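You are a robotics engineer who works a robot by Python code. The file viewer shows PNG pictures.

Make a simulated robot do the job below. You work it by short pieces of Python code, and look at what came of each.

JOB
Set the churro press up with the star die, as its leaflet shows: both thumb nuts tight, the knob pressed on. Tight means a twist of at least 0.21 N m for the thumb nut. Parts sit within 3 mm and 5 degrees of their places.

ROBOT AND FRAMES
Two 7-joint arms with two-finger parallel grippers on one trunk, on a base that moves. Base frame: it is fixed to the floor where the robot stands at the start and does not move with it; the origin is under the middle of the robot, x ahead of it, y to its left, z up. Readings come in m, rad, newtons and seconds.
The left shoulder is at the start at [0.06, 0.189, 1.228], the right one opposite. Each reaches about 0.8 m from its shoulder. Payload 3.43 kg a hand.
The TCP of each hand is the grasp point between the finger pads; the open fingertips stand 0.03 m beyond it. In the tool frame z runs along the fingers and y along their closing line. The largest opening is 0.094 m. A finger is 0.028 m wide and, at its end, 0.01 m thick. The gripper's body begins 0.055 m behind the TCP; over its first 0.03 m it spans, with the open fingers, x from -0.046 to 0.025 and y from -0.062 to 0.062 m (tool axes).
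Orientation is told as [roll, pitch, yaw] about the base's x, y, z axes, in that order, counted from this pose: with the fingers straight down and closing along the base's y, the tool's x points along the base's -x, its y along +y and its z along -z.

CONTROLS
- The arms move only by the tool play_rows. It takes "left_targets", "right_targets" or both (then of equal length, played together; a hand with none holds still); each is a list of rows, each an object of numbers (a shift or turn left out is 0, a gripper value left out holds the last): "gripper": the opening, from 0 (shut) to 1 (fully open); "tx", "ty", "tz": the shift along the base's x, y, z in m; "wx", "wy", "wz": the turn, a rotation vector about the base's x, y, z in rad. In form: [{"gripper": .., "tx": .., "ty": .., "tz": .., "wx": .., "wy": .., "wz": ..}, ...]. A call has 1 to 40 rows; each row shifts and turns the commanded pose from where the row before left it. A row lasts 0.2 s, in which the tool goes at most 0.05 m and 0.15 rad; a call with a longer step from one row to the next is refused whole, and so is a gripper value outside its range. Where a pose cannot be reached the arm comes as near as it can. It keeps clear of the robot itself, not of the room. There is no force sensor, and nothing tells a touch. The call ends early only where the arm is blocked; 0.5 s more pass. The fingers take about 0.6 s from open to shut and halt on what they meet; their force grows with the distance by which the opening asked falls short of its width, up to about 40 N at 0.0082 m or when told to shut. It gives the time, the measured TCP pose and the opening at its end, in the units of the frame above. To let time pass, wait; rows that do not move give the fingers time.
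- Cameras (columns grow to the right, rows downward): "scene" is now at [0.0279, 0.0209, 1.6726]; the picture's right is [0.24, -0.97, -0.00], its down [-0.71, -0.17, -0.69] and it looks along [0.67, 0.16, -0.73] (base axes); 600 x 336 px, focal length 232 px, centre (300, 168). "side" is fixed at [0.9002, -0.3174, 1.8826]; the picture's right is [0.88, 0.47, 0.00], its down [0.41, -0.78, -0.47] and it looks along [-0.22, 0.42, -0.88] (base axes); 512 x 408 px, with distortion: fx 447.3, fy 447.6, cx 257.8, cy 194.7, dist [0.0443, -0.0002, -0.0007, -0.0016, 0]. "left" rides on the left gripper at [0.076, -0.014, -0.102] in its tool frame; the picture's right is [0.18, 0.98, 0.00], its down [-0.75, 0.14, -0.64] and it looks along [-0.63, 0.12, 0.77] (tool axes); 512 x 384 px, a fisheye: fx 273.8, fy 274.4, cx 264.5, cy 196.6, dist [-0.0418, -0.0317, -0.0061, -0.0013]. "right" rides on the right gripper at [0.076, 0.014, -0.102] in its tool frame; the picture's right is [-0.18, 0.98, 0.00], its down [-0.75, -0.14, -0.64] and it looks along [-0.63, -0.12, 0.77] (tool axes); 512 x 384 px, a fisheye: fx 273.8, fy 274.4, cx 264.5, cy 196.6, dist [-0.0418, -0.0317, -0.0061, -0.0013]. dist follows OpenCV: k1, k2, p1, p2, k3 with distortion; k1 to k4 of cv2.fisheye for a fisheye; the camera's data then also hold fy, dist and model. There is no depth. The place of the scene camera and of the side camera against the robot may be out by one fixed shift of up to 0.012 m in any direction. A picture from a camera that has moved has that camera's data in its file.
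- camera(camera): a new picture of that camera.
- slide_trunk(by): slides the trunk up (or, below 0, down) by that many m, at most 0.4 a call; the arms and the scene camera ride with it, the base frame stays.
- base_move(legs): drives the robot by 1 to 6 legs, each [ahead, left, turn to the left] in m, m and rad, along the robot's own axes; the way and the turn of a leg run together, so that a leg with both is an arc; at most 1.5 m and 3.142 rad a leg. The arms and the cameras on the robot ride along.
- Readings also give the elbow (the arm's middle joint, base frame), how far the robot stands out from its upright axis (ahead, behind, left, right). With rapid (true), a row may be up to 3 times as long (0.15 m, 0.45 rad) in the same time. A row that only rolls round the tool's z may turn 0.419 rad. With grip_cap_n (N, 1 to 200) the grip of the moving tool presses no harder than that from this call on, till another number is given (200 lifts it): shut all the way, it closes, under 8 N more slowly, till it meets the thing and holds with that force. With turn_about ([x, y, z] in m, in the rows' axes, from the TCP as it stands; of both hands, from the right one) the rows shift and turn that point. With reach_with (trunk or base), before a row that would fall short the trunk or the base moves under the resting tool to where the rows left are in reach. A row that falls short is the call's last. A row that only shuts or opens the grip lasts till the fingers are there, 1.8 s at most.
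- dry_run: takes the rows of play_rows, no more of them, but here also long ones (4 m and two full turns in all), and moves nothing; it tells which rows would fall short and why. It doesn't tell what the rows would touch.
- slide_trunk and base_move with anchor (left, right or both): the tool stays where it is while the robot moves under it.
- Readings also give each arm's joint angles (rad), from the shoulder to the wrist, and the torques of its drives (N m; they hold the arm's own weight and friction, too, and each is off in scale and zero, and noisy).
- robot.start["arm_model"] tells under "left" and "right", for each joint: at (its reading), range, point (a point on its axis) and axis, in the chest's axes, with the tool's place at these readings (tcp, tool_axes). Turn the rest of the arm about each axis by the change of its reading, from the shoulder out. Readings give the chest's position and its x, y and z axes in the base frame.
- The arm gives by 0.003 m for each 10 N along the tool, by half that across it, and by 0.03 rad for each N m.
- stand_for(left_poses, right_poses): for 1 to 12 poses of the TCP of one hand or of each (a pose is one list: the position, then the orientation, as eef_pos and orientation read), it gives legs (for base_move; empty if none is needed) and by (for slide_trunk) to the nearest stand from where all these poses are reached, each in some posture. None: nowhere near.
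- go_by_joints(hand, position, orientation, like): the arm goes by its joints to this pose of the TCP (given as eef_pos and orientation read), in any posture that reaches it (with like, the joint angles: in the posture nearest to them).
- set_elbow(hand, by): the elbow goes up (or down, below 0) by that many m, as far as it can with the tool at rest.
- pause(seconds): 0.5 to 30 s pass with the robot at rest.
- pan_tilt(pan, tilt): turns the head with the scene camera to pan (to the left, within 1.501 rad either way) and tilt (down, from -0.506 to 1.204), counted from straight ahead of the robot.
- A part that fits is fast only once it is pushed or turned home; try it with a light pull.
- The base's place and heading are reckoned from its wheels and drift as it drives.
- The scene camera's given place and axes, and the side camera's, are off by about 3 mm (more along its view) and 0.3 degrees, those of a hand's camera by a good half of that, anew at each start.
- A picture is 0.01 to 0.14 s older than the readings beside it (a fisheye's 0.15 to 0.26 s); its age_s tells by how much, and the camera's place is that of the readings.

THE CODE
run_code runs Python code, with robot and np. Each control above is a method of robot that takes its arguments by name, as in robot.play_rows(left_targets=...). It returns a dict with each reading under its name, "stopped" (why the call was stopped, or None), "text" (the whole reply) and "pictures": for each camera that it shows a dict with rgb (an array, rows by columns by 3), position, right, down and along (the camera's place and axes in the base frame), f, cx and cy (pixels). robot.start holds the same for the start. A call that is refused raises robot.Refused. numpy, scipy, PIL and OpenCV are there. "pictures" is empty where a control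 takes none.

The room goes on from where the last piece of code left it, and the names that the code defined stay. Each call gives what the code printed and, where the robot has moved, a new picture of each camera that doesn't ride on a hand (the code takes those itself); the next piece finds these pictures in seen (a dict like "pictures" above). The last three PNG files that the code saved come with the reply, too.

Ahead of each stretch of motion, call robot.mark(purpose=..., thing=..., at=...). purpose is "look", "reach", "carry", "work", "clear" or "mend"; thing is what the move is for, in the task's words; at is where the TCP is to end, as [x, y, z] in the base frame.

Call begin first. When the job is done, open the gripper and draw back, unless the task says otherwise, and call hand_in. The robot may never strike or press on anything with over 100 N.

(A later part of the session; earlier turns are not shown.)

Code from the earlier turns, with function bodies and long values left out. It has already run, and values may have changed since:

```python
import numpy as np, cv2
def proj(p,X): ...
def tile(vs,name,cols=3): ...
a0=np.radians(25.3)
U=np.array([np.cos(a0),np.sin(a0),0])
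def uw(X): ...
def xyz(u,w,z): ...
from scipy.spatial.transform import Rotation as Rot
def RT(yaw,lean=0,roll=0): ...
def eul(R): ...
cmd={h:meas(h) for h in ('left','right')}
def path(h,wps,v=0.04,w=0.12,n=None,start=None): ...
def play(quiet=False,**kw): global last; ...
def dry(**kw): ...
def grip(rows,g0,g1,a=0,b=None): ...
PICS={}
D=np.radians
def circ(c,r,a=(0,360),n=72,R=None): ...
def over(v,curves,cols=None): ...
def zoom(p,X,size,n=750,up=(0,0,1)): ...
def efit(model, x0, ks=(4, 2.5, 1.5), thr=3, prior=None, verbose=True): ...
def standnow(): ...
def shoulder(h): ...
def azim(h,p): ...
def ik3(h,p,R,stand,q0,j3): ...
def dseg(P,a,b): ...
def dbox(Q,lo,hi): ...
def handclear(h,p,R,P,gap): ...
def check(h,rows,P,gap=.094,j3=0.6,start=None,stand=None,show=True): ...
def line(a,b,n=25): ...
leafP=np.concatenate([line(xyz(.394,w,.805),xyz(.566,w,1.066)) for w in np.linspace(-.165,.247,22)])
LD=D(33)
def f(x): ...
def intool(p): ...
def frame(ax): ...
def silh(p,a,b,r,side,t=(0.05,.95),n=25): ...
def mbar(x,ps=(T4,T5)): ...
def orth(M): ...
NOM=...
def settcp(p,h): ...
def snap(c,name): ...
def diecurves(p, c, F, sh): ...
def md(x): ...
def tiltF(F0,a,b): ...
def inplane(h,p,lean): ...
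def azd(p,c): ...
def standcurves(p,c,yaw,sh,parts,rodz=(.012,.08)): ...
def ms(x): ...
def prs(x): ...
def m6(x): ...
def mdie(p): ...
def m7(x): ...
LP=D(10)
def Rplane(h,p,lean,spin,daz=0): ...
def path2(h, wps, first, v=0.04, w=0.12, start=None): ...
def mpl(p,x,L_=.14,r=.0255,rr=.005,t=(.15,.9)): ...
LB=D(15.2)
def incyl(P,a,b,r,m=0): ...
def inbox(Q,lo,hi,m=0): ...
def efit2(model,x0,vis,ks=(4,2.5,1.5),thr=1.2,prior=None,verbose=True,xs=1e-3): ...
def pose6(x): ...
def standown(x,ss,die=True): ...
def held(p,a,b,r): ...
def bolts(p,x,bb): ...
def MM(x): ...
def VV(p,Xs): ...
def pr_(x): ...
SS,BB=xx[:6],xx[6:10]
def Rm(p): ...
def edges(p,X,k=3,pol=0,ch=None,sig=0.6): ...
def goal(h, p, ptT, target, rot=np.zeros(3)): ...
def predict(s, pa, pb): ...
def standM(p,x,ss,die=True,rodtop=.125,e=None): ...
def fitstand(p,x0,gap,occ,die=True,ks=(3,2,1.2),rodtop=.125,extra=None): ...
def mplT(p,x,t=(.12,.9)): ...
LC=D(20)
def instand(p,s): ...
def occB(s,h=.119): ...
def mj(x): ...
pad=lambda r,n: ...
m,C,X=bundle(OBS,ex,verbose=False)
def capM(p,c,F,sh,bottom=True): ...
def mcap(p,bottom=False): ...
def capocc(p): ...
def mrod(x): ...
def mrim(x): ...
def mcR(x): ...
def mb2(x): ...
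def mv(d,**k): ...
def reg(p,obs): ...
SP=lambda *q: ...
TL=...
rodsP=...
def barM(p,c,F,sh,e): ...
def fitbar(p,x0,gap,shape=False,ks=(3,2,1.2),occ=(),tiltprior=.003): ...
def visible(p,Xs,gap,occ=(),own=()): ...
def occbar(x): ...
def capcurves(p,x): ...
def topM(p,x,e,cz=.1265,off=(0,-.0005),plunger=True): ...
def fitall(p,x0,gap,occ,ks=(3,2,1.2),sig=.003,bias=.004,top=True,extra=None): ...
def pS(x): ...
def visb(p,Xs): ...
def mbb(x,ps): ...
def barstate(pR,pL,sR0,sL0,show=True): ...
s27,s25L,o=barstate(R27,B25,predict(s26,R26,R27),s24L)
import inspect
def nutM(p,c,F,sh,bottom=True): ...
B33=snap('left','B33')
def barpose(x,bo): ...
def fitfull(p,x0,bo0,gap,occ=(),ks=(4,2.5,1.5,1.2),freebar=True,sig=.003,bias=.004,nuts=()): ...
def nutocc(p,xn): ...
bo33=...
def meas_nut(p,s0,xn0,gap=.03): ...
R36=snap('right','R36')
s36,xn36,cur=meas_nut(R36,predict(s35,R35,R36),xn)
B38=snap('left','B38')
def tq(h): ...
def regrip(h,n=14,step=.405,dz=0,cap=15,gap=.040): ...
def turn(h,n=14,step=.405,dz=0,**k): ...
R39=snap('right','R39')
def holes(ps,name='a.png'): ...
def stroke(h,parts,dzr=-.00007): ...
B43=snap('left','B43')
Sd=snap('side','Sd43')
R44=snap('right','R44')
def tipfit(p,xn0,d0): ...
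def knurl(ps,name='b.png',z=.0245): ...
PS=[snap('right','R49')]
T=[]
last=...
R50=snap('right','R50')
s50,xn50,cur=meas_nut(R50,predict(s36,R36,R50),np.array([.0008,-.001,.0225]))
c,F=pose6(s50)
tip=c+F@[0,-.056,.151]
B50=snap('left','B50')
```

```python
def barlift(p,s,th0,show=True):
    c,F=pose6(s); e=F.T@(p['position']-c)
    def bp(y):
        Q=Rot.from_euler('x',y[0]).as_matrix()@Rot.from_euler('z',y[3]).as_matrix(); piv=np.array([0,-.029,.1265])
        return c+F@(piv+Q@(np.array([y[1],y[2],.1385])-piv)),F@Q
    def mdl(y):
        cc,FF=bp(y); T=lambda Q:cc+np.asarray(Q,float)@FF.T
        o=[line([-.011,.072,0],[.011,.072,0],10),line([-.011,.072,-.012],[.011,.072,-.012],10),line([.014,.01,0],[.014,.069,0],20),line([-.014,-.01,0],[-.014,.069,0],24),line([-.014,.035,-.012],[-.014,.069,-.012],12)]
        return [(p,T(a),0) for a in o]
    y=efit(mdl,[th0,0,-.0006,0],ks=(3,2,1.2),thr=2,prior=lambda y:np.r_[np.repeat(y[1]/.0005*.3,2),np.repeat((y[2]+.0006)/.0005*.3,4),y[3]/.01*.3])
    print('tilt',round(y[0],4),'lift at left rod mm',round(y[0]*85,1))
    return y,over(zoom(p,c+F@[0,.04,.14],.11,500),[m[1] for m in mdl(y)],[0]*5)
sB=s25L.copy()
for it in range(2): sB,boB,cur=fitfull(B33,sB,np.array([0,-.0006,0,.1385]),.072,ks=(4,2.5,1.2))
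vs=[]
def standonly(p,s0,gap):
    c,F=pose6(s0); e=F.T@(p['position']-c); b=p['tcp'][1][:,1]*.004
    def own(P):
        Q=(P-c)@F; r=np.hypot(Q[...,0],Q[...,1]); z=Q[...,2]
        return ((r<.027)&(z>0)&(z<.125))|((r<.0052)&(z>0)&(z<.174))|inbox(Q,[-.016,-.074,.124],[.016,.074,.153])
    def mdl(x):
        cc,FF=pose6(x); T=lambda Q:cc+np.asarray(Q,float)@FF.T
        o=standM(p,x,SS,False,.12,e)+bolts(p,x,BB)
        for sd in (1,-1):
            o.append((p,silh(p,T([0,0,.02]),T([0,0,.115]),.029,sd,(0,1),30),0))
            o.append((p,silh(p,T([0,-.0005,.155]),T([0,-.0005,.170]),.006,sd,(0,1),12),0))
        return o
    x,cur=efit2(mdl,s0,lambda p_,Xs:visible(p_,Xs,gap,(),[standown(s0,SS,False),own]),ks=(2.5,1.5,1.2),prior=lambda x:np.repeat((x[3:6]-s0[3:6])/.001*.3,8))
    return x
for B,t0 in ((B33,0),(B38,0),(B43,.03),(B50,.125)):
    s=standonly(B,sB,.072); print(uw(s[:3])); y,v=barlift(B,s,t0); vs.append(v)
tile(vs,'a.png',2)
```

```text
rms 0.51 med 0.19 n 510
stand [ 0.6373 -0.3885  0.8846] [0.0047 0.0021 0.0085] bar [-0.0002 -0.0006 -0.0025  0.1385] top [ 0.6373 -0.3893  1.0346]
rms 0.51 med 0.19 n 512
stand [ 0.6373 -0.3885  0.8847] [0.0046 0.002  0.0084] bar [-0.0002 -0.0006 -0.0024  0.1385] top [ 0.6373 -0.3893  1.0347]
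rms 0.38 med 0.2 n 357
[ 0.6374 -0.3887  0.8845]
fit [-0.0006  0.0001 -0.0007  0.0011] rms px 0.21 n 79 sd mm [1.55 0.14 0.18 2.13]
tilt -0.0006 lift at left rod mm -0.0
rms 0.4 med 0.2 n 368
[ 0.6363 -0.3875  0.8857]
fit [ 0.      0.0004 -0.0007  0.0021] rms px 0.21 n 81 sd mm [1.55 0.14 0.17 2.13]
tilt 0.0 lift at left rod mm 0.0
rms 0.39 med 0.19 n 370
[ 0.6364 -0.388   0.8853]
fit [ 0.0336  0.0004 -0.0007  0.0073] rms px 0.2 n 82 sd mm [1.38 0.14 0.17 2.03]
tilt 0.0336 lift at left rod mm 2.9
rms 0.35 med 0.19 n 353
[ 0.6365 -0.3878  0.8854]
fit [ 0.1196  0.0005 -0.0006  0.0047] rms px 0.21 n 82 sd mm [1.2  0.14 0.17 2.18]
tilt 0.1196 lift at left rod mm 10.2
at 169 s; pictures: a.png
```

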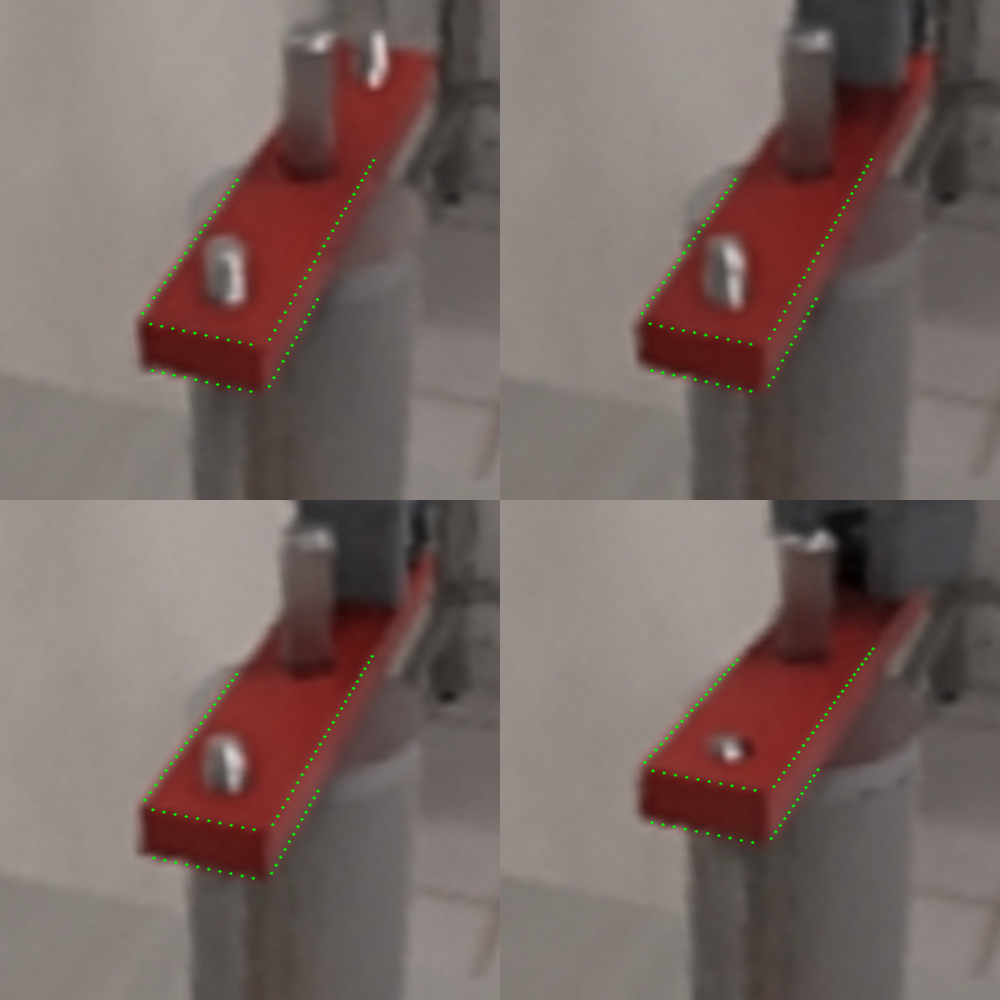

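```python
robot.mark(purpose='mend',thing='thumb nut',at=list(cmd['right'][0]+[0,0,.003]))
play(right=[dict(wz=.4,tz=.00008,gripper=0.)]*4,grip_cap_n=35)
def regrip_un(h,n=14,step=.405,dz=0,cap=20,gap=.040):
    rows=[dict(gripper=gap/.094)]+[dict(wz=-step,tz=dz/n) for _ in range(n)]+[dict(),dict(gripper=0.)]
    play(**{h:rows},grip_cap_n=cap)
def tiltnow(t0,name):
    B=snap('left',name); s=standonly(B,sB,.072); y,v=barlift(B,s,t0); return y,v
y,v1=tiltnow(.11,'B51')
regrip_un('right',dz=-.0003,cap=25)
play(right=[dict(wz=.405,tz=.00008)]*14)
y,v2=tiltnow(y[0]-.042,'B52')
tile([v1,v2],'a.png',2)
```

```text
right t 169.9 pos [ 0.7672 -0.1308  1.0582] uw [ 0.6377 -0.4461  1.0582] err mm [-0.3  0.8 -0.5] rot [ 0.0052  0.0015 -0.0048] gap 0.0289 
  q [0.337, 0.072, 0.576, 2.093, 0.014, 0.4, -2.869] tq [-0.03, -7.1, -10.52, -2.85, -0.08, 0.3, -0.08] stopped None
B51 camtcp-cmd [-0.8  0.2  1. ] [-0.0024 -0.0022  0.0009] read-cmd [-1.6  0.5  0.1]
rms 0.39 med 0.2 n 368
fit [ 0.12    0.0007 -0.0006  0.0061] rms px 0.22 n 82 sd mm [1.27 0.16 0.18 2.47]
tilt 0.12 lift at left rod mm 10.2
right t 174.3 pos [ 0.7675 -0.1322  1.0604] uw [ 0.6374 -0.4475  1.0604] err mm [ 0.  -0.6  2. ] rot [ 0.0061  0.0034 -0.0037] gap 0.0289 
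  q [0.339, 0.065, 0.583, 2.091, 0.016, 0.405, 2.796] tq [-0.07, -6.57, -9.29, -2.22, 0.11, 0.28, -0.07] stopped None
right t 177.7 pos [ 0.7669 -0.1312  1.0607] uw [ 0.6373 -0.4464  1.0607] err mm [-0.6  0.4  1.2] rot [ 0.0061  0.0004 -0.0038] gap 0.0289 
  q [0.333, 0.059, 0.583, 2.091, 0.007, 0.407, -2.861] tq [-0.31, -7.18, -10.59, -2.62, -0.02, 0.36, -0.05] stopped None
B52 camtcp-cmd [-0.9  0.2  1. ] [-0.0025 -0.0023  0.0009] read-cmd [-1.7  0.5  0.2]
rms 0.44 med 0.2 n 377
fit [ 0.1084  0.0005 -0.0007  0.0057] rms px 0.21 n 82 sd mm [1.21 0.15 0.17 2.23]
tilt 0.1084 lift at left rod mm 9.2
at 178 s; pictures: scene, side, a.png
```

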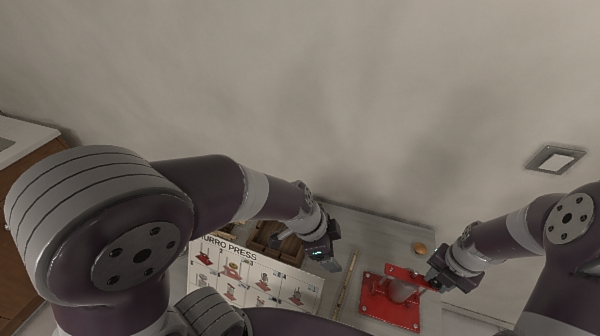

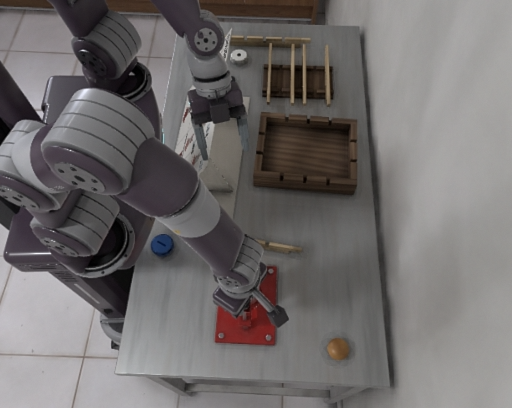

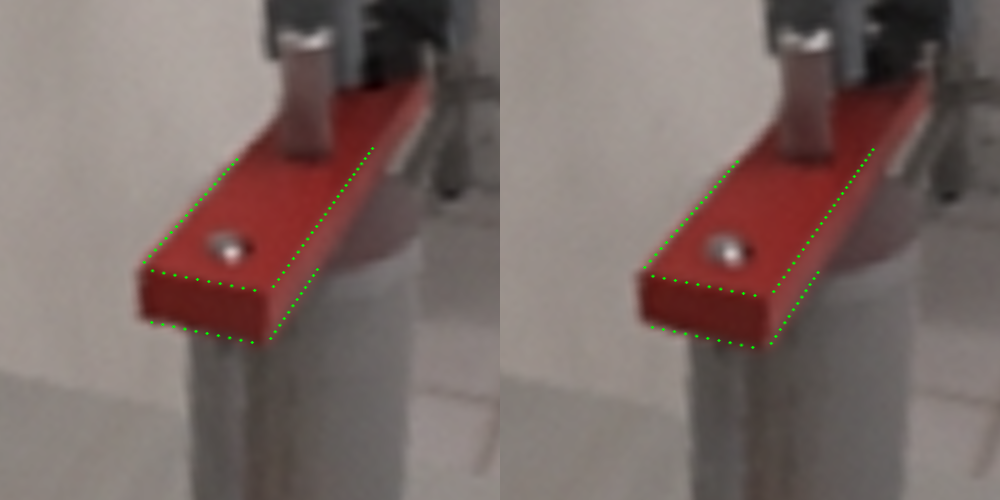

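```python
regrip_un('right',dz=-.0012,cap=20)
play(right=[dict(wz=.405,tz=.00008)]*14)
y,v2=tiltnow(y[0]-.058,'B53')
R53=snap('right','R53')
tile([v2,zoom(R53,tip,.07,500)],'a.png',2)
```

```text
right t 182.9 pos [ 0.7666 -0.1311  1.0592] uw [ 0.637  -0.4461  1.0592] err mm [-0.9  0.5  0.9] rot [-0.0019  0.0012 -0.0017] gap 0.0279 
  q [0.333, 0.066, 0.581, 2.091, 0.0, 0.403, 2.817] tq [-0.02, -5.73, -9.07, -2.68, -0.15, 0.19, 0.0] stopped None
right t 186.3 pos [ 0.7675 -0.132   1.0605] uw [ 0.6375 -0.4473  1.0605] err mm [ 0.  -0.4  1.1] rot [0.0052 0.0015 0.0002] gap 0.0271 
  q [0.339, 0.065, 0.581, 2.089, 0.012, 0.405, -2.875] tq [-0.07, -5.6, -7.4, -0.91, -0.25, 0.5, -0.07] stopped None
B53 camtcp-cmd [-1.1  0.6  1. ] [-0.0028 -0.0023  0.0011] read-cmd [-1.8  0.9  0.1]
rms 0.36 med 0.19 n 357
fit [ 0.1607  0.0003 -0.0007  0.0348] rms px 0.4 n 71 sd mm [4.73 0.3  0.35 4.98]
tilt 0.1607 lift at left rod mm 13.7
R53 camtcp-cmd [2.3 1.  0.2] [0.0051 0.0015 0.0021] read-cmd [ 0.  -0.4  1.1]
at 186 s; pictures: scene, side, a.png
```

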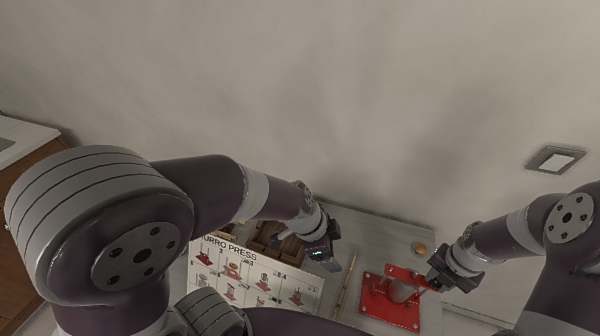

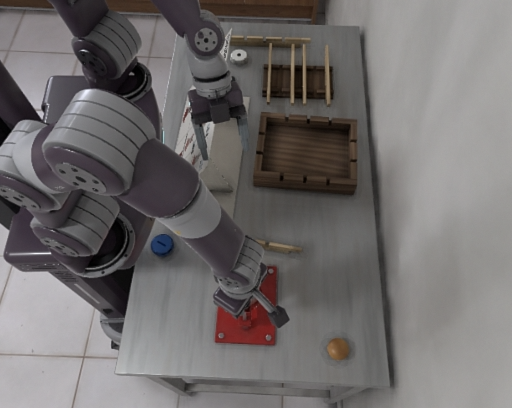

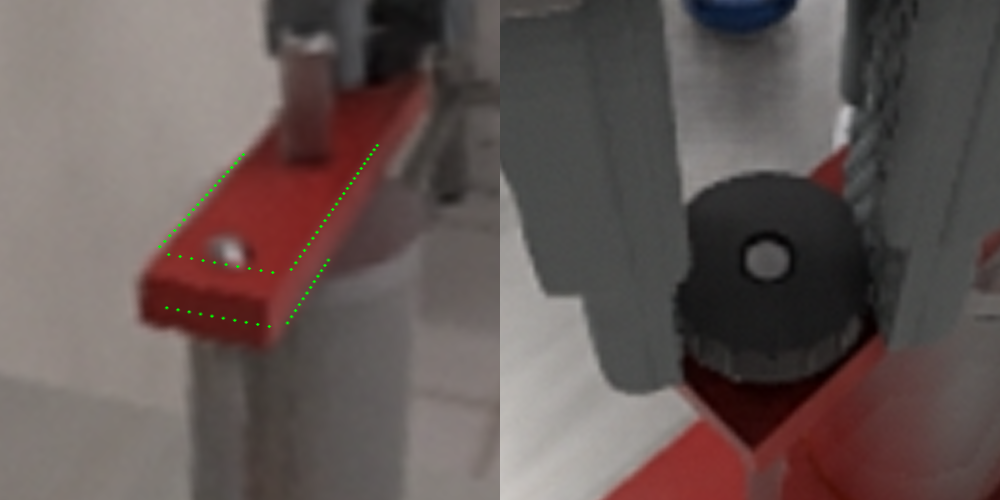

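```python
s=standonly(PICS['B53'],sB,.072); y,v=barlift(PICS['B53'],s,.108)
vs=[v]
for n,p,d0,x0 in [('44',R44,0,[.0012,-.001,.0205]),('53',R53,0,[.0012,-.001,.0205]),('39',R39,.004,[0,-.001,.0195])]:
    c,r,d,t,b,_=tipfit(p,np.array(x0),d0); print(n,c,round(r,4),'depth',round(d*1e3,2),'top/bottom mm',round(t,1),round(b,1)); vs.append(zoom(intool(p),c,.035,500,up=(0,0,-1)))
tile(vs,'a.png',2)
print(uw(cmd['left'][0]),eul(cmd['left'][1]),last['left_joint angles'])
```

```text
rms 0.36 med 0.19 n 357
fit [ 0.1057  0.0004 -0.0007  0.0059] rms px 0.17 n 81 sd mm [1.01 0.12 0.14 1.76]
tilt 0.1057 lift at left rod mm 9.0
44 [ 0.0016 -0.0013  0.0205] 0.0152 depth 0.37 top/bottom mm -2.3 2.6
53 [ 0.0018 -0.0008  0.0205] 0.0149 depth 0.64 top/bottom mm -2.3 2.7
39 [ 0.0005 -0.0012  0.0195] 0.0154 depth 4.73 top/bottom mm -6.0 5.9
[ 0.5836 -0.1643  1.1608] [-0.    -0.439 -0.819] [-0.435, -0.25, 0.476, 2.243, 0.757, 0.51, -1.546]
at 186 s; pictures: a.png
```

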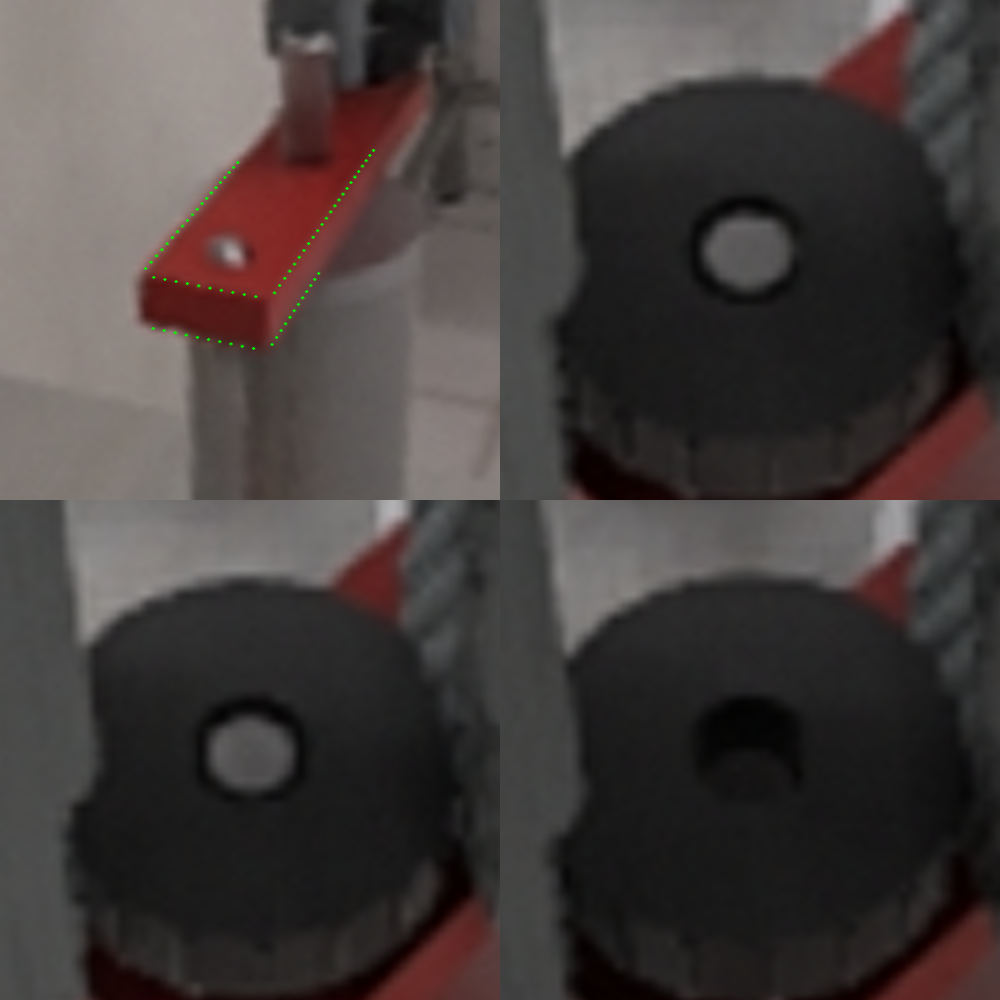

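```python
def vcam(h,pos,R,ref):
    t,M=NOM[h]; q={k:ref[k] for k in ('f','fy','cx','cy','dist','model','rgb')}
    q['position']=pos+R@t; q['right'],q['down'],q['along']=(R@M.T).T; q['tcp']=(pos,R); return q
c,F=pose6(s36); T=lambda Q:c+np.asarray(Q,float)@F.T
pts=np.r_[T(line([-.0145,-.07,.132],[-.0145,.07,.132],8)),T([[0,.056,.155],[0,-.056,.155]])]
for (u,w,z,az,ln) in [(.66,-.55,1.13,45,0),(.60,-.55,1.12,30,0),(.62,-.57,1.12,70,25),(.58,-.55,1.12,55,20),(.58,-.56,1.11,30,15),(.56,-.54,1.12,30,0),(.66,-.56,1.12,20,0)]:
    R=RT(a0+D(az),D(ln)); q=vcam('right',xyz(u,w,z),R,R53); uv=proj(q,pts)
    print((u,w,z,az,ln),visible(q,pts,.04).astype(int),np.round(uv[[0,7]]).tolist(),np.round(ik3('right',xyz(u,w,z),R,standnow(),np.array(last['right_joint angles']),.5)[0],2))
cL,FL=pose6(sB); print(uw(cL))
s=standonly(PICS['B53'],sB,.072); cL,FL=pose6(s)
Rp=RT(a0+D(-90),D(25))
con=cL+FL@[0,.062,.1385+.0097]
pp=con-Rp@np.array([.016,.0006,.028])
print(uw(pp),np.round(ik3('left',pp,Rp,standnow(),np.array(last['left_joint angles']),.5)[0],2))
```

```text
(0.66, -0.55, 1.13, 45, 0) [1 1 1 1 1 1 1 1 1 1] [[367.0, 130.0], [436.0, 196.0]] [ 0.62  0.07  0.49  1.83 -0.    0.75 -1.32]
(0.6, -0.55, 1.12, 30, 0) [0 0 1 1 1 1 1 1 0 0] [[347.0, 165.0], [439.0, 201.0]] [ 0.73 -0.04  0.5   2.04 -0.    0.64 -1.17]
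(0.62, -0.57, 1.12, 70, 25) [0 0 0 0 0 0 0 0 0 0] [[305.0, 136.0], [343.0, 188.0]] [ 0.98  0.23  0.4   1.86  0.46  0.95 -2.44]
(0.58, -0.55, 1.12, 55, 20) [1 0 0 0 0 0 0 0 0 1] [[289.0, 149.0], [356.0, 195.0]] [ 1.02 -0.01  0.5   2.06  0.48  0.77 -2.28]
(0.58, -0.56, 1.11, 30, 15) [0 0 1 1 1 1 1 1 1 0] [[343.0, 155.0], [430.0, 182.0]] [ 0.99 -0.04  0.5   2.14  0.5   0.57 -1.86]
(0.56, -0.54, 1.12, 30, 0) [0 0 0 0 0 1 1 0 0 0] [[318.0, 194.0], [416.0, 223.0]] [ 0.79 -0.14  0.5   2.18 -0.    0.6  -1.23]
(0.66, -0.56, 1.12, 20, 0) [1 1 1 1 1 1 1 1 1 1] [[389.0, 95.0], [483.0, 135.0]] [ 0.64  0.11  0.49  1.82 -0.    0.73 -0.91]
[ 0.6373 -0.3885  0.8847]
rms 0.36 med 0.19 n 357
[ 0.6353 -0.3289  1.0664] [-0.77  0.37  0.5   1.69  0.87  0.44 -1.66]
at 186 s; pictures: none, as the robot has not moved
```

```python
regrip_un('right',n=8,dz=-.0004,cap=20)
play(right=[dict(wz=.405,tz=.00008)]*8)
R54=snap('right','R54')
c_,r_,d_,t_,b_,_=tipfit(R54,np.array([.0012,-.001,.0205]),.001); print('depth',d_)
p0,Rr=cmd['right']
waitR=(xyz(.66,-.562,1.13),RT(a0+D(45)))
rowsR=[dict(gripper=.042/.094)]+path('right',[(p0+[0,0,.03],Rr),(xyz(.645,-.48,1.115),RT(a0+D(120))),waitR],v=.03,w=.14)
preL=pp+[0,0,.018]
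rowsL=path('left',[(xyz(.61,-.25,1.135),RT(a0+D(-80),D(25))),(preL,Rp)],v=.025)
grip(rowsL,.072,.016,0,6)
n=len(rowsR); rowsL=[dict()]*(n-len(rowsL))+rowsL
print(n,len(rowsL))
check('right',rowsR,rodsP,gap=.042,j3=.55,show=False); check('left',rowsL,np.r_[rodsP,leafP],gap=.072,j3=.5,show=True)
_=dry(left=rowsL,right=rowsR)
```

```text
right t 189.9 pos [ 0.766  -0.1307  1.0567] uw [ 0.6367 -0.4455  1.0567] err mm [-1.5  0.9 -2.3] rot [-0.0004  0.0031  0.0003] gap 0.027 
  q [0.33, 0.073, 0.581, 2.091, -0.003, 0.4, 0.387] tq [-0.2, -7.4, -12.58, -4.81, -0.11, -0.25, 0.02] stopped None
right t 191.9 pos [ 0.7692 -0.1314  1.059 ] uw [ 0.6393 -0.4475  1.059 ] err mm [ 1.7  0.2 -0.6] rot [ 0.0007 -0.0031 -0.0017] gap 0.027 
  q [0.333, 0.073, 0.574, 2.096, 0.002, 0.393, -2.861] tq [-0.72, -6.76, -9.67, -1.74, 0.11, 0.93, 0.06] stopped None
R54 camtcp-cmd [ 2.9  0.1 -1.3] [ 0.0017 -0.0044  0.0006] read-cmd [ 1.7  0.2 -0.6]
depth 0.0012507456606948237
20 20
min mm {'finger': 12, 'body': 56, 'cam': 124, 'wrist': 91, 'fore': 166}
[ 0.584 -0.164  1.161] [-0.43 -0.26  0.5   2.22  0.74  0.52 -1.53] 0.0 {'finger': 63, 'body': 134, 'cam': 134, 'wrist': 162, 'fore': 234}
[ 0.584 -0.164  1.161] [-0.43 -0.26  0.5   2.22  0.74  0.52 -1.53] 0.0 {'finger': 63, 'body': 134, 'cam': 134, 'wrist': 162, 'fore': 234}
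[ 0.584 -0.164  1.161] [-0.43 -0.26  0.5   2.22  0.74  0.52 -1.53] 0.0 {'finger': 63, 'body': 134, 'cam': 134, 'wrist': 162, 'fore': 234}
[ 0.584 -0.164  1.161] [-0.43 -0.26  0.5   2.22  0.74  0.52 -1.53] 0.0 {'finger': 63, 'body': 134, 'cam': 134, 'wrist': 162, 'fore': 234}
[ 0.584 -0.164  1.161] [-0.43 -0.26  0.5   2.22  0.74  0.52 -1.53] 0.0 {'finger': 63, 'body': 134, 'cam': 134, 'wrist': 162, 'fore': 234}
[ 0.584 -0.164  1.161] [-0.43 -0.26  0.5   2.22  0.74  0.52 -1.53] 0.0 {'finger': 63, 'body': 134, 'cam': 134, 'wrist': 162, 'fore': 234}
[ 0.584 -0.164  1.161] [-0.43 -0.26  0.5   2.22  0.74  0.52 -1.53] 0.0 {'finger': 63, 'body': 134, 'cam': 134, 'wrist': 162, 'fore': 234}
[ 0.584 -0.164  1.161] [-0.43 -0.26  0.5   2.22  0.74  0.52 -1.53] 0.0 {'finger': 63, 'body': 134, 'cam': 134, 'wrist': 162, 'fore': 234}
[ 0.584 -0.164  1.161] [-0.43 -0.26  0.5   2.22  0.74  0.52 -1.53] 0.0 {'finger': 63, 'body': 134, 'cam': 134, 'wrist': 162, 'fore': 234}
[ 0.584 -0.164  1.161] [-0.43 -0.26  0.5   2.22  0.74  0.52 -1.53] 0.0 {'finger': 63, 'body': 134, 'cam': 134, 'wrist': 162, 'fore': 234}
[ 0.586 -0.171  1.16 ] [-0.46 -0.24  0.5   2.21  0.75  0.51 -1.52] 0.0 {'finger': 62, 'body': 132, 'cam': 132, 'wrist': 161, 'fore': 233}
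[ 0.591 -0.189  1.156] [-0.51 -0.19  0.5   2.16  0.75  0.49 -1.51] 0.0 {'finger': 64, 'body': 129, 'cam': 127, 'wrist': 157, 'fore': 229}
[ 0.598 -0.21   1.15 ] [-0.57 -0.12  0.5   2.1   0.76  0.48 -1.5 ] 0.0 {'finger': 71, 'body': 123, 'cam': 120, 'wrist': 152, 'fore': 223}
[ 0.604 -0.231  1.142] [-0.61 -0.05  0.5   2.04  0.77  0.46 -1.49] 0.0 {'finger': 84, 'body': 118, 'cam': 113, 'wrist': 146, 'fore': 217}
[ 0.611 -0.252  1.134] [-0.65  0.02  0.5   1.98  0.78  0.46 -1.5 ] 0.0 {'finger': 99, 'body': 117, 'cam': 105, 'wrist': 142, 'fore': 209}
[ 0.617 -0.271  1.125] [-0.69  0.09  0.5   1.91  0.79  0.46 -1.51] 0.0 {'finger': 81, 'body': 118, 'cam': 97, 'wrist': 139, 'fore': 202}
[ 0.623 -0.29   1.113] [-0.72  0.16  0.5   1.85  0.79  0.46 -1.53] 0.0 {'finger': 61, 'body': 120, 'cam': 88, 'wrist': 136, 'fore': 195}
[ 0.629 -0.309  1.1  ] [-0.74  0.24  0.5   1.77  0.8   0.46 -1.55] 0.0 {'finger': 41, 'body': 125, 'cam': 82, 'wrist': 136, 'fore': 188}
[ 0.634 -0.324  1.089] [-0.76  0.3   0.5   1.71  0.8   0.47 -1.57] 0.0 {'finger': 24, 'body': 110, 'cam': 80, 'wrist': 135, 'fore': 184}
[ 0.635 -0.329  1.084] [-0.77  0.33  0.5   1.69  0.8   0.47 -1.58] 0.0 {'finger': 18, 'body': 104, 'cam': 80, 'wrist': 129, 'fore': 183}
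min mm {'finger': 18, 'body': 104, 'cam': 80, 'wrist': 129, 'fore': 183}
every row is in reach
at 192 s; pictures: scene, side
```

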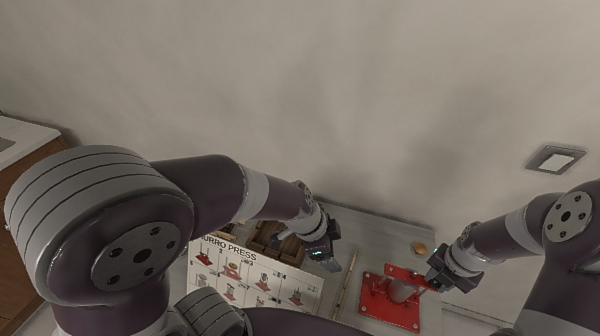

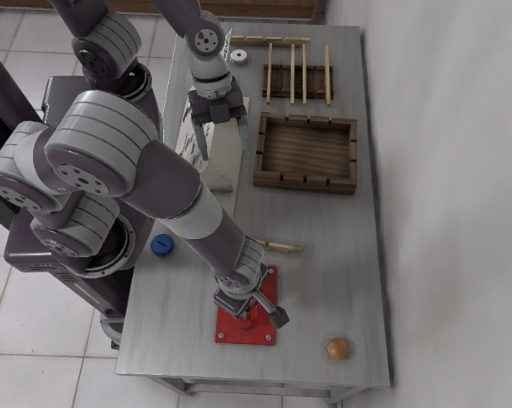

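```python
y,v=tiltnow(.1,'B54')
if y[0]>.03:
    robot.mark(purpose='mend',thing='crossbar',at=list(pp-[0,0,.01]))
    play(left=rowsL+[dict(),dict()],right=rowsR+[dict(),dict()])
    R55=snap('right','R55'); B55=snap('left','B55')
    tile([zoom(R55,xyz(.638,-.385,1.04),.2,750),zoom(B55,xyz(.636,-.332,1.04),.09,750)],'a.png',2); tile([B55,R55],'c.png',2)
```

```text
B54 camtcp-cmd [ 0.2 -1.   0.4] [-0.001  -0.0023  0.0011] read-cmd [ 0.1 -0.9 -0.2]
rms 0.36 med 0.19 n 361
fit [ 0.1091  0.0005 -0.0006  0.0088] rms px 0.17 n 81 sd mm [0.99 0.12 0.14 1.84]
tilt 0.1091 lift at left rod mm 9.3
left t 197.2 pos [ 0.7124 -0.0254  1.0846] uw [ 0.6332 -0.3274  1.0846] err mm [-2.5  0.4  0.2] rot [-0.0013  0.0034  0.0025] gap 0.0164 
  q [-0.768, 0.318, 0.524, 1.682, 0.82, 0.464, -1.595] tq [-0.11, -10.59, -8.71, -4.17, 0.21, -0.02, -0.01] stopped None
right t 197.2 pos [ 0.8372 -0.2267  1.1297] uw [ 0.66   -0.5627  1.1297] err mm [ 0.3 -0.7 -0.3] rot [ 0.004  -0.0036  0.004 ] gap 0.0421 
  q [0.653, 0.14, 0.401, 1.88, 0.005, 0.716, -1.368] tq [-0.19, -8.0, -12.33, -5.21, -0.09, 0.01, -0.03] stopped None
R55 camtcp-cmd [ 0.8 -1.8 -1. ] [ 0.0052 -0.0023  0.0058] read-cmd [ 0.3 -0.7 -0.3]
B55 camtcp-cmd [-0.1 -2.   0.5] [-0.0024  0.0021  0.0023] read-cmd [-2.5  0.4  0.2]
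at 197 s; pictures: scene, side, a.png, c.png
```

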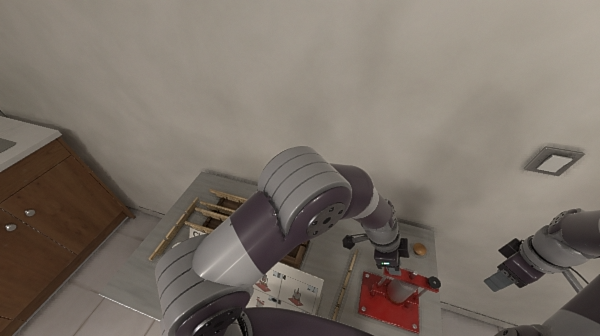

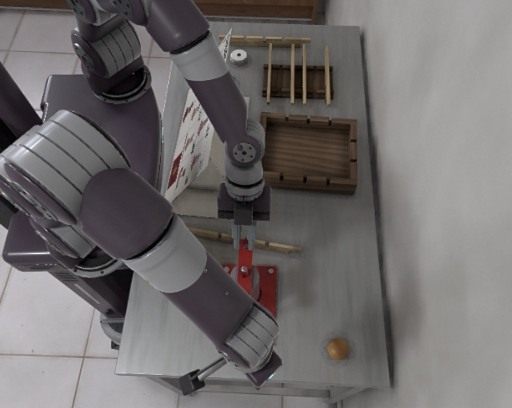

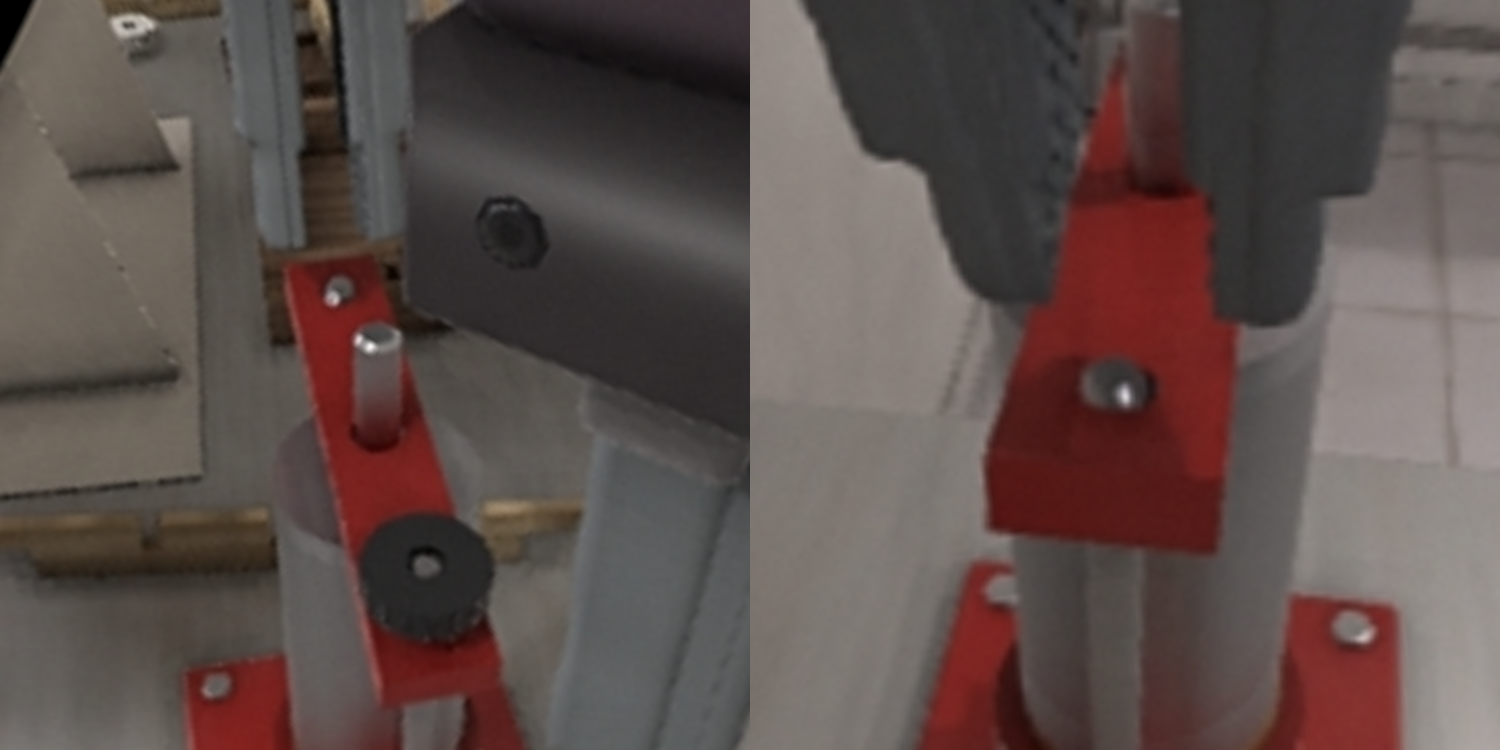

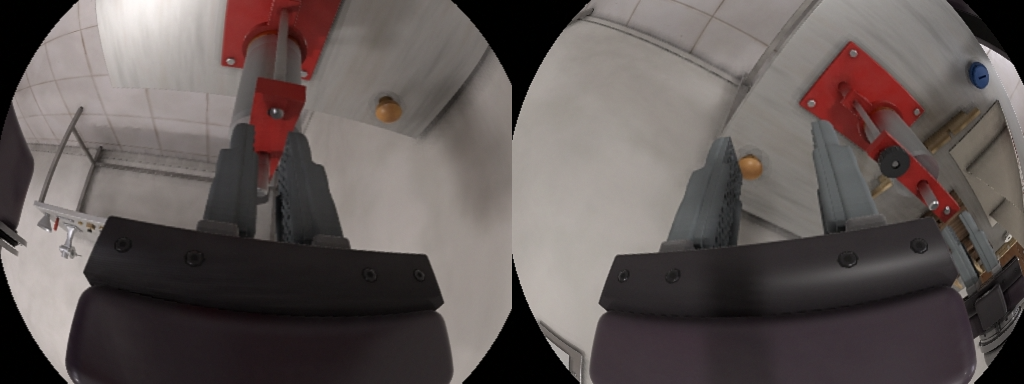

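```python
rows=[mv(U*.0015+np.array([0,0,-.008]),gripper=.013/.094),mv([0,0,-.008]),mv([0,0,-.004]),mv([0,0,-.003])]
play(left=rows+[dict(),dict()])
R56=snap('right','R56'); B56=snap('left','B56')
tile([zoom(R56,xyz(.638,-.385,1.04),.2,750),zoom(B56,xyz(.636,-.332,1.04),.09,750)],'a.png',2)
```

```text
left t 198.5 pos [ 0.7153 -0.0238  1.0607] uw [ 0.6365 -0.3272  1.0607] err mm [-0.9  1.4 -0.7] rot [-0.0051 -0.0024 -0.0008] gap 0.0135 
  q [-0.763, 0.328, 0.583, 1.646, 0.88, 0.44, -1.669] tq [-0.1, -11.0, -8.88, -3.86, 0.17, 0.01, 0.03] stopped None
R56 camtcp-cmd [ 0.8 -1.8 -1. ] [ 0.0053 -0.0021  0.0059] read-cmd [ 0.3 -0.7 -0.3]
B56 camtcp-cmd [-0.1 -0.2 -0.6] [-0.0027 -0.0046  0.002 ] read-cmd [-0.9  1.4 -0.7]
at 199 s; pictures: scene, side, a.png
```

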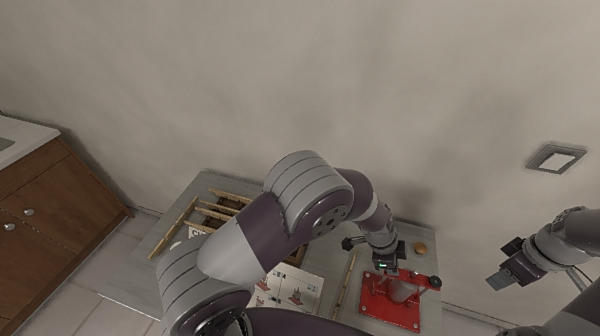

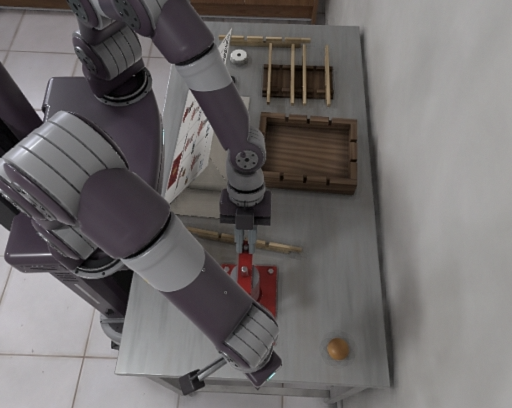

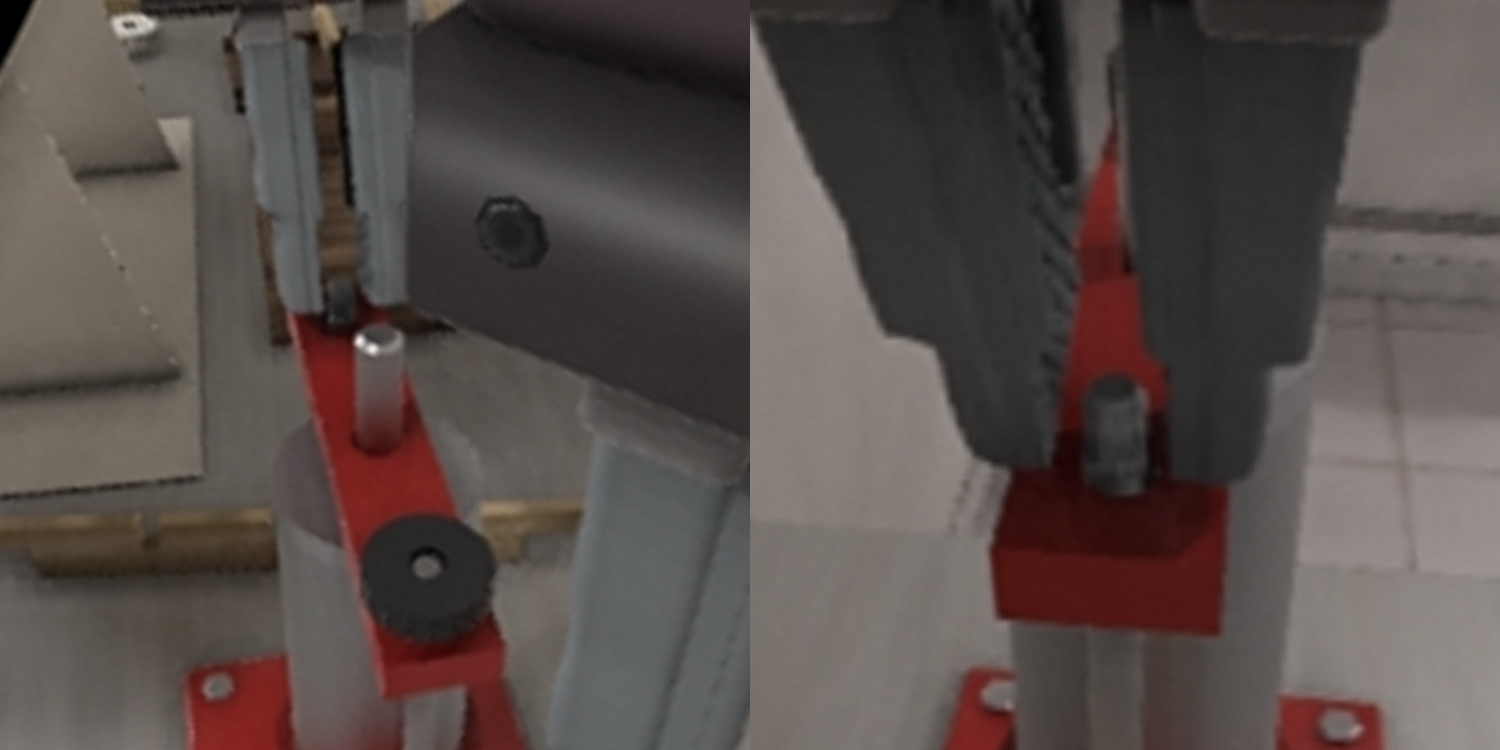

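```python
s0=predict(s,PICS['B54'],B56)
for it in range(2): s0=standonly(B56,s0,.0135)
s56=s0; print(uw(s56[:3]))
y,v=barlift(B56,s56,0)
s0=predict(s36,R36,R56)
for it in range(3): s56R,bo56,cur=fitfull(R56,s0,bo33,.042,ks=(4,2.5,1.5,1.2),nuts=(-1,)); s0=s56R
c,F=pose6(s56R)
tile([v,over(zoom(R56,c+[0,0,.12],.2,500),cur,[0]*len(cur))],'a.png',2)
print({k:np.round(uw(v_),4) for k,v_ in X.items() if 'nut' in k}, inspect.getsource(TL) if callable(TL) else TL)
nL0=xyz(.544,.304,.8135)
tile([over(zoom(PICS[n],nL0,.08,400),[circ(nL0,.015,n=24)]) for n in ('b1','b2','b3')]+[zoom(Sd,nL0,.2,400)],'b.png',4)
print(leafP.shape,np.round(uw(leafP[:3]),3) if False else '', [np.round(uw(a),3) for a in (LD,LP,LB,LC) if np.shape(a)==(3,)])
```

```text
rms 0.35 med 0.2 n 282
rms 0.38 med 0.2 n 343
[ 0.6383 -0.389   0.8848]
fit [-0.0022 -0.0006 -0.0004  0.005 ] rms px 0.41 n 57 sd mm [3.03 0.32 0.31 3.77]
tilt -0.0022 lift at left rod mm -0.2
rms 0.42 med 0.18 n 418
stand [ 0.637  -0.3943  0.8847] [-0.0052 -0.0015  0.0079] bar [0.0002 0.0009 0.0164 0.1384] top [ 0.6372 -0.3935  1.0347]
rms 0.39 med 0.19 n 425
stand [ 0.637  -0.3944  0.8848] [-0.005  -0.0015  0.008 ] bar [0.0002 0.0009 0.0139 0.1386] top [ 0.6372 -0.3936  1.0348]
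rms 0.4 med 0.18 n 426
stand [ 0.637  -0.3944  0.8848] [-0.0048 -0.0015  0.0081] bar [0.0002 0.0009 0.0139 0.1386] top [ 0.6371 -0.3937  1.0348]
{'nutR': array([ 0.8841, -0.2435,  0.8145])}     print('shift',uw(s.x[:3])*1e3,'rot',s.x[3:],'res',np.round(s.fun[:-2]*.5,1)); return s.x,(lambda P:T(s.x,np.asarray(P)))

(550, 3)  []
at 199 s; pictures: a.png, b.png
```

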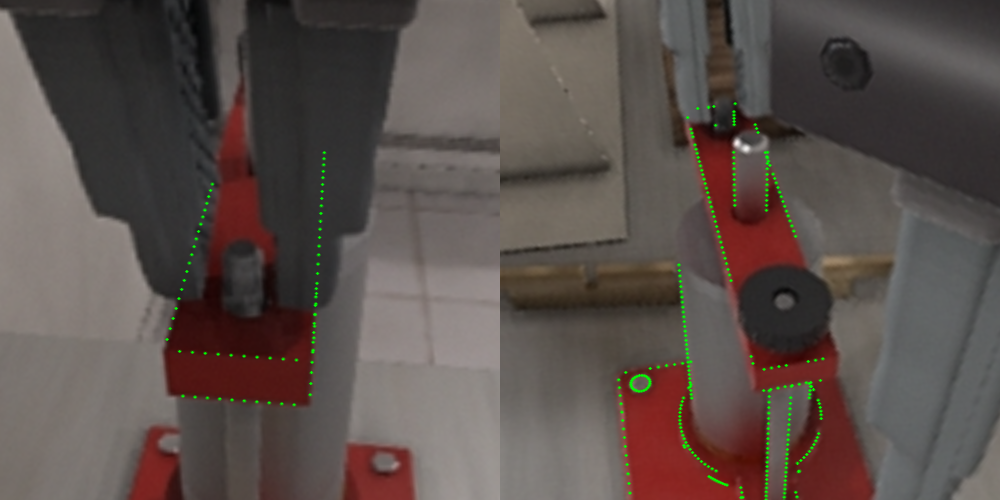

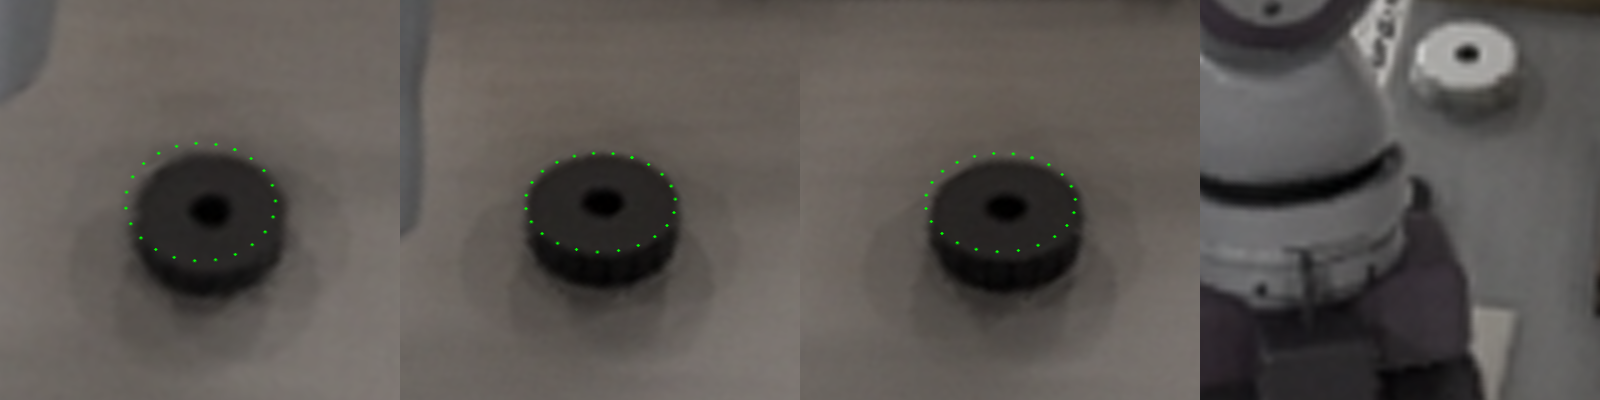

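```python
nL=xyz(.5445,.304,.8145)
def leanpose(az,ln,top,zt=.0205,y=.0006,x=.001):
    R=RT(a0+D(az),D(ln)); return top-R@np.array([x,y,zt]),R
q0=np.array(last['left_joint angles'])
for az,ln in [(-80,10),(-80,12),(-65,10),(-95,10),(-80,0),(-110,11),(-50,12)]:
    p,R=leanpose(az,ln,nL)
    for j3 in (.3,.6,.9):
        q,e,pts=ik3('left',p,R,standnow(),np.array([1.3,.7,j3,2.1,0,.2,2.]),j3); cl=handclear('left',p,R,leafP,.05); cl['fore']=dseg(leafP,pts[3],pts[5]).min()-.046
        print(az,ln,j3,np.round(q,2),round(e,4),{k:int(v*1e3) for k,v in cl.items()})
lp=np.array([uw(a) for a in leafP]); print(lp.min(0),lp.max(0))
```

```text
-80 10 0.3 [ 1.    1.35 -0.21  1.91  0.81  0.21  2.99] 0.0199 {'finger': 63, 'body': 42, 'cam': 77, 'wrist': 38, 'fore': 36}
-80 10 0.6 [ 1.    1.35 -0.21  1.91  0.81  0.21  2.99] 0.0199 {'finger': 63, 'body': 42, 'cam': 77, 'wrist': 38, 'fore': 36}
-80 10 0.9 [ 1.    1.35 -0.21  1.91  0.81  0.21  2.99] 0.0199 {'finger': 63, 'body': 42, 'cam': 77, 'wrist': 38, 'fore': 36}
-80 12 0.3 [ 1.02  1.36 -0.21  1.89  0.8   0.25  2.99] 0.0225 {'finger': 65, 'body': 45, 'cam': 81, 'wrist': 43, 'fore': 42}
-80 12 0.6 [ 1.02  1.36 -0.21  1.89  0.8   0.25  2.99] 0.0225 {'finger': 65, 'body': 45, 'cam': 81, 'wrist': 43, 'fore': 42}
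-80 12 0.9 [ 1.02  1.36 -0.21  1.89  0.8   0.25  2.99] 0.0225 {'finger': 65, 'body': 45, 'cam': 81, 'wrist': 43, 'fore': 42}
-65 10 0.3 [ 1.01  1.35 -0.21  1.94  1.07  0.19  2.99] 0.0181 {'finger': 58, 'body': 33, 'cam': 73, 'wrist': 34, 'fore': 33}
-65 10 0.6 [ 1.01  1.35 -0.21  1.94  1.07  0.19  2.99] 0.0181 {'finger': 58, 'body': 33, 'cam': 73, 'wrist': 34, 'fore': 33}
-65 10 0.9 [ 1.01  1.35 -0.21  1.94  1.07  0.19  2.99] 0.0181 {'finger': 58, 'body': 33, 'cam': 73, 'wrist': 34, 'fore': 33}
-95 10 0.3 [ 0.99  1.36 -0.21  1.87  0.56  0.26  2.99] 0.0197 {'finger': 72, 'body': 43, 'cam': 79, 'wrist': 40, 'fore': 40}
-95 10 0.6 [ 0.99  1.36 -0.21  1.87  0.56  0.26  2.99] 0.0197 {'finger': 72, 'body': 43, 'cam': 79, 'wrist': 40, 'fore': 40}
-95 10 0.9 [ 0.99  1.36 -0.21  1.87  0.56  0.26  2.99] 0.0197 {'finger': 72, 'body': 43, 'cam': 79, 'wrist': 40, 'fore': 40}
-80 0 0.3 [ 0.92  1.33 -0.2   1.98  0.9   0.02  2.99] 0.0069 {'finger': 55, 'body': 24, 'cam': 56, 'wrist': 5, 'fore': 5}
-80 0 0.6 [ 0.92  1.33 -0.2   1.97  0.9   0.02  2.99] 0.0069 {'finger': 55, 'body': 24, 'cam': 56, 'wrist': 5, 'fore': 5}
-80 0 0.9 [ 0.92  1.32 -0.19  1.97  0.9   0.02  2.99] 0.007 {'finger': 55, 'body': 24, 'cam': 56, 'wrist': 5, 'fore': 5}
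-110 11 0.3 [ 0.98  1.37 -0.21  1.8   0.31  0.35  2.99] 0.0173 {'finger': 83, 'body': 49, 'cam': 84, 'wrist': 44, 'fore': 44}
-110 11 0.6 [ 0.98  1.37 -0.2   1.8   0.31  0.35  2.99] 0.0173 {'finger': 83, 'body': 49, 'cam': 84, 'wrist': 44, 'fore': 44}
-110 11 0.9 [ 0.98  1.37 -0.2   1.79  0.31  0.35  2.99] 0.0173 {'finger': 83, 'body': 49, 'cam': 84, 'wrist': 44, 'fore': 44}
-50 12 0.3 [ 1.03  1.35 -0.21  1.96  1.31  0.21  2.99] 0.0166 {'finger': 56, 'body': 27, 'cam': 71, 'wrist': 32, 'fore': 35}
-50 12 0.6 [ 1.03  1.35 -0.21  1.95  1.31  0.21  2.99] 0.0166 {'finger': 56, 'body': 27, 'cam': 71, 'wrist': 32, 'fore': 35}
-50 12 0.9 [ 1.03  1.35 -0.21  1.95  1.31  0.21  2.99] 0.0166 {'finger': 56, 'body': 27, 'cam': 71, 'wrist': 32, 'fore': 35}
[ 0.394 -0.165  0.805] [0.566 0.247 1.066]
at 199 s; pictures: none, as the robot has not moved
```

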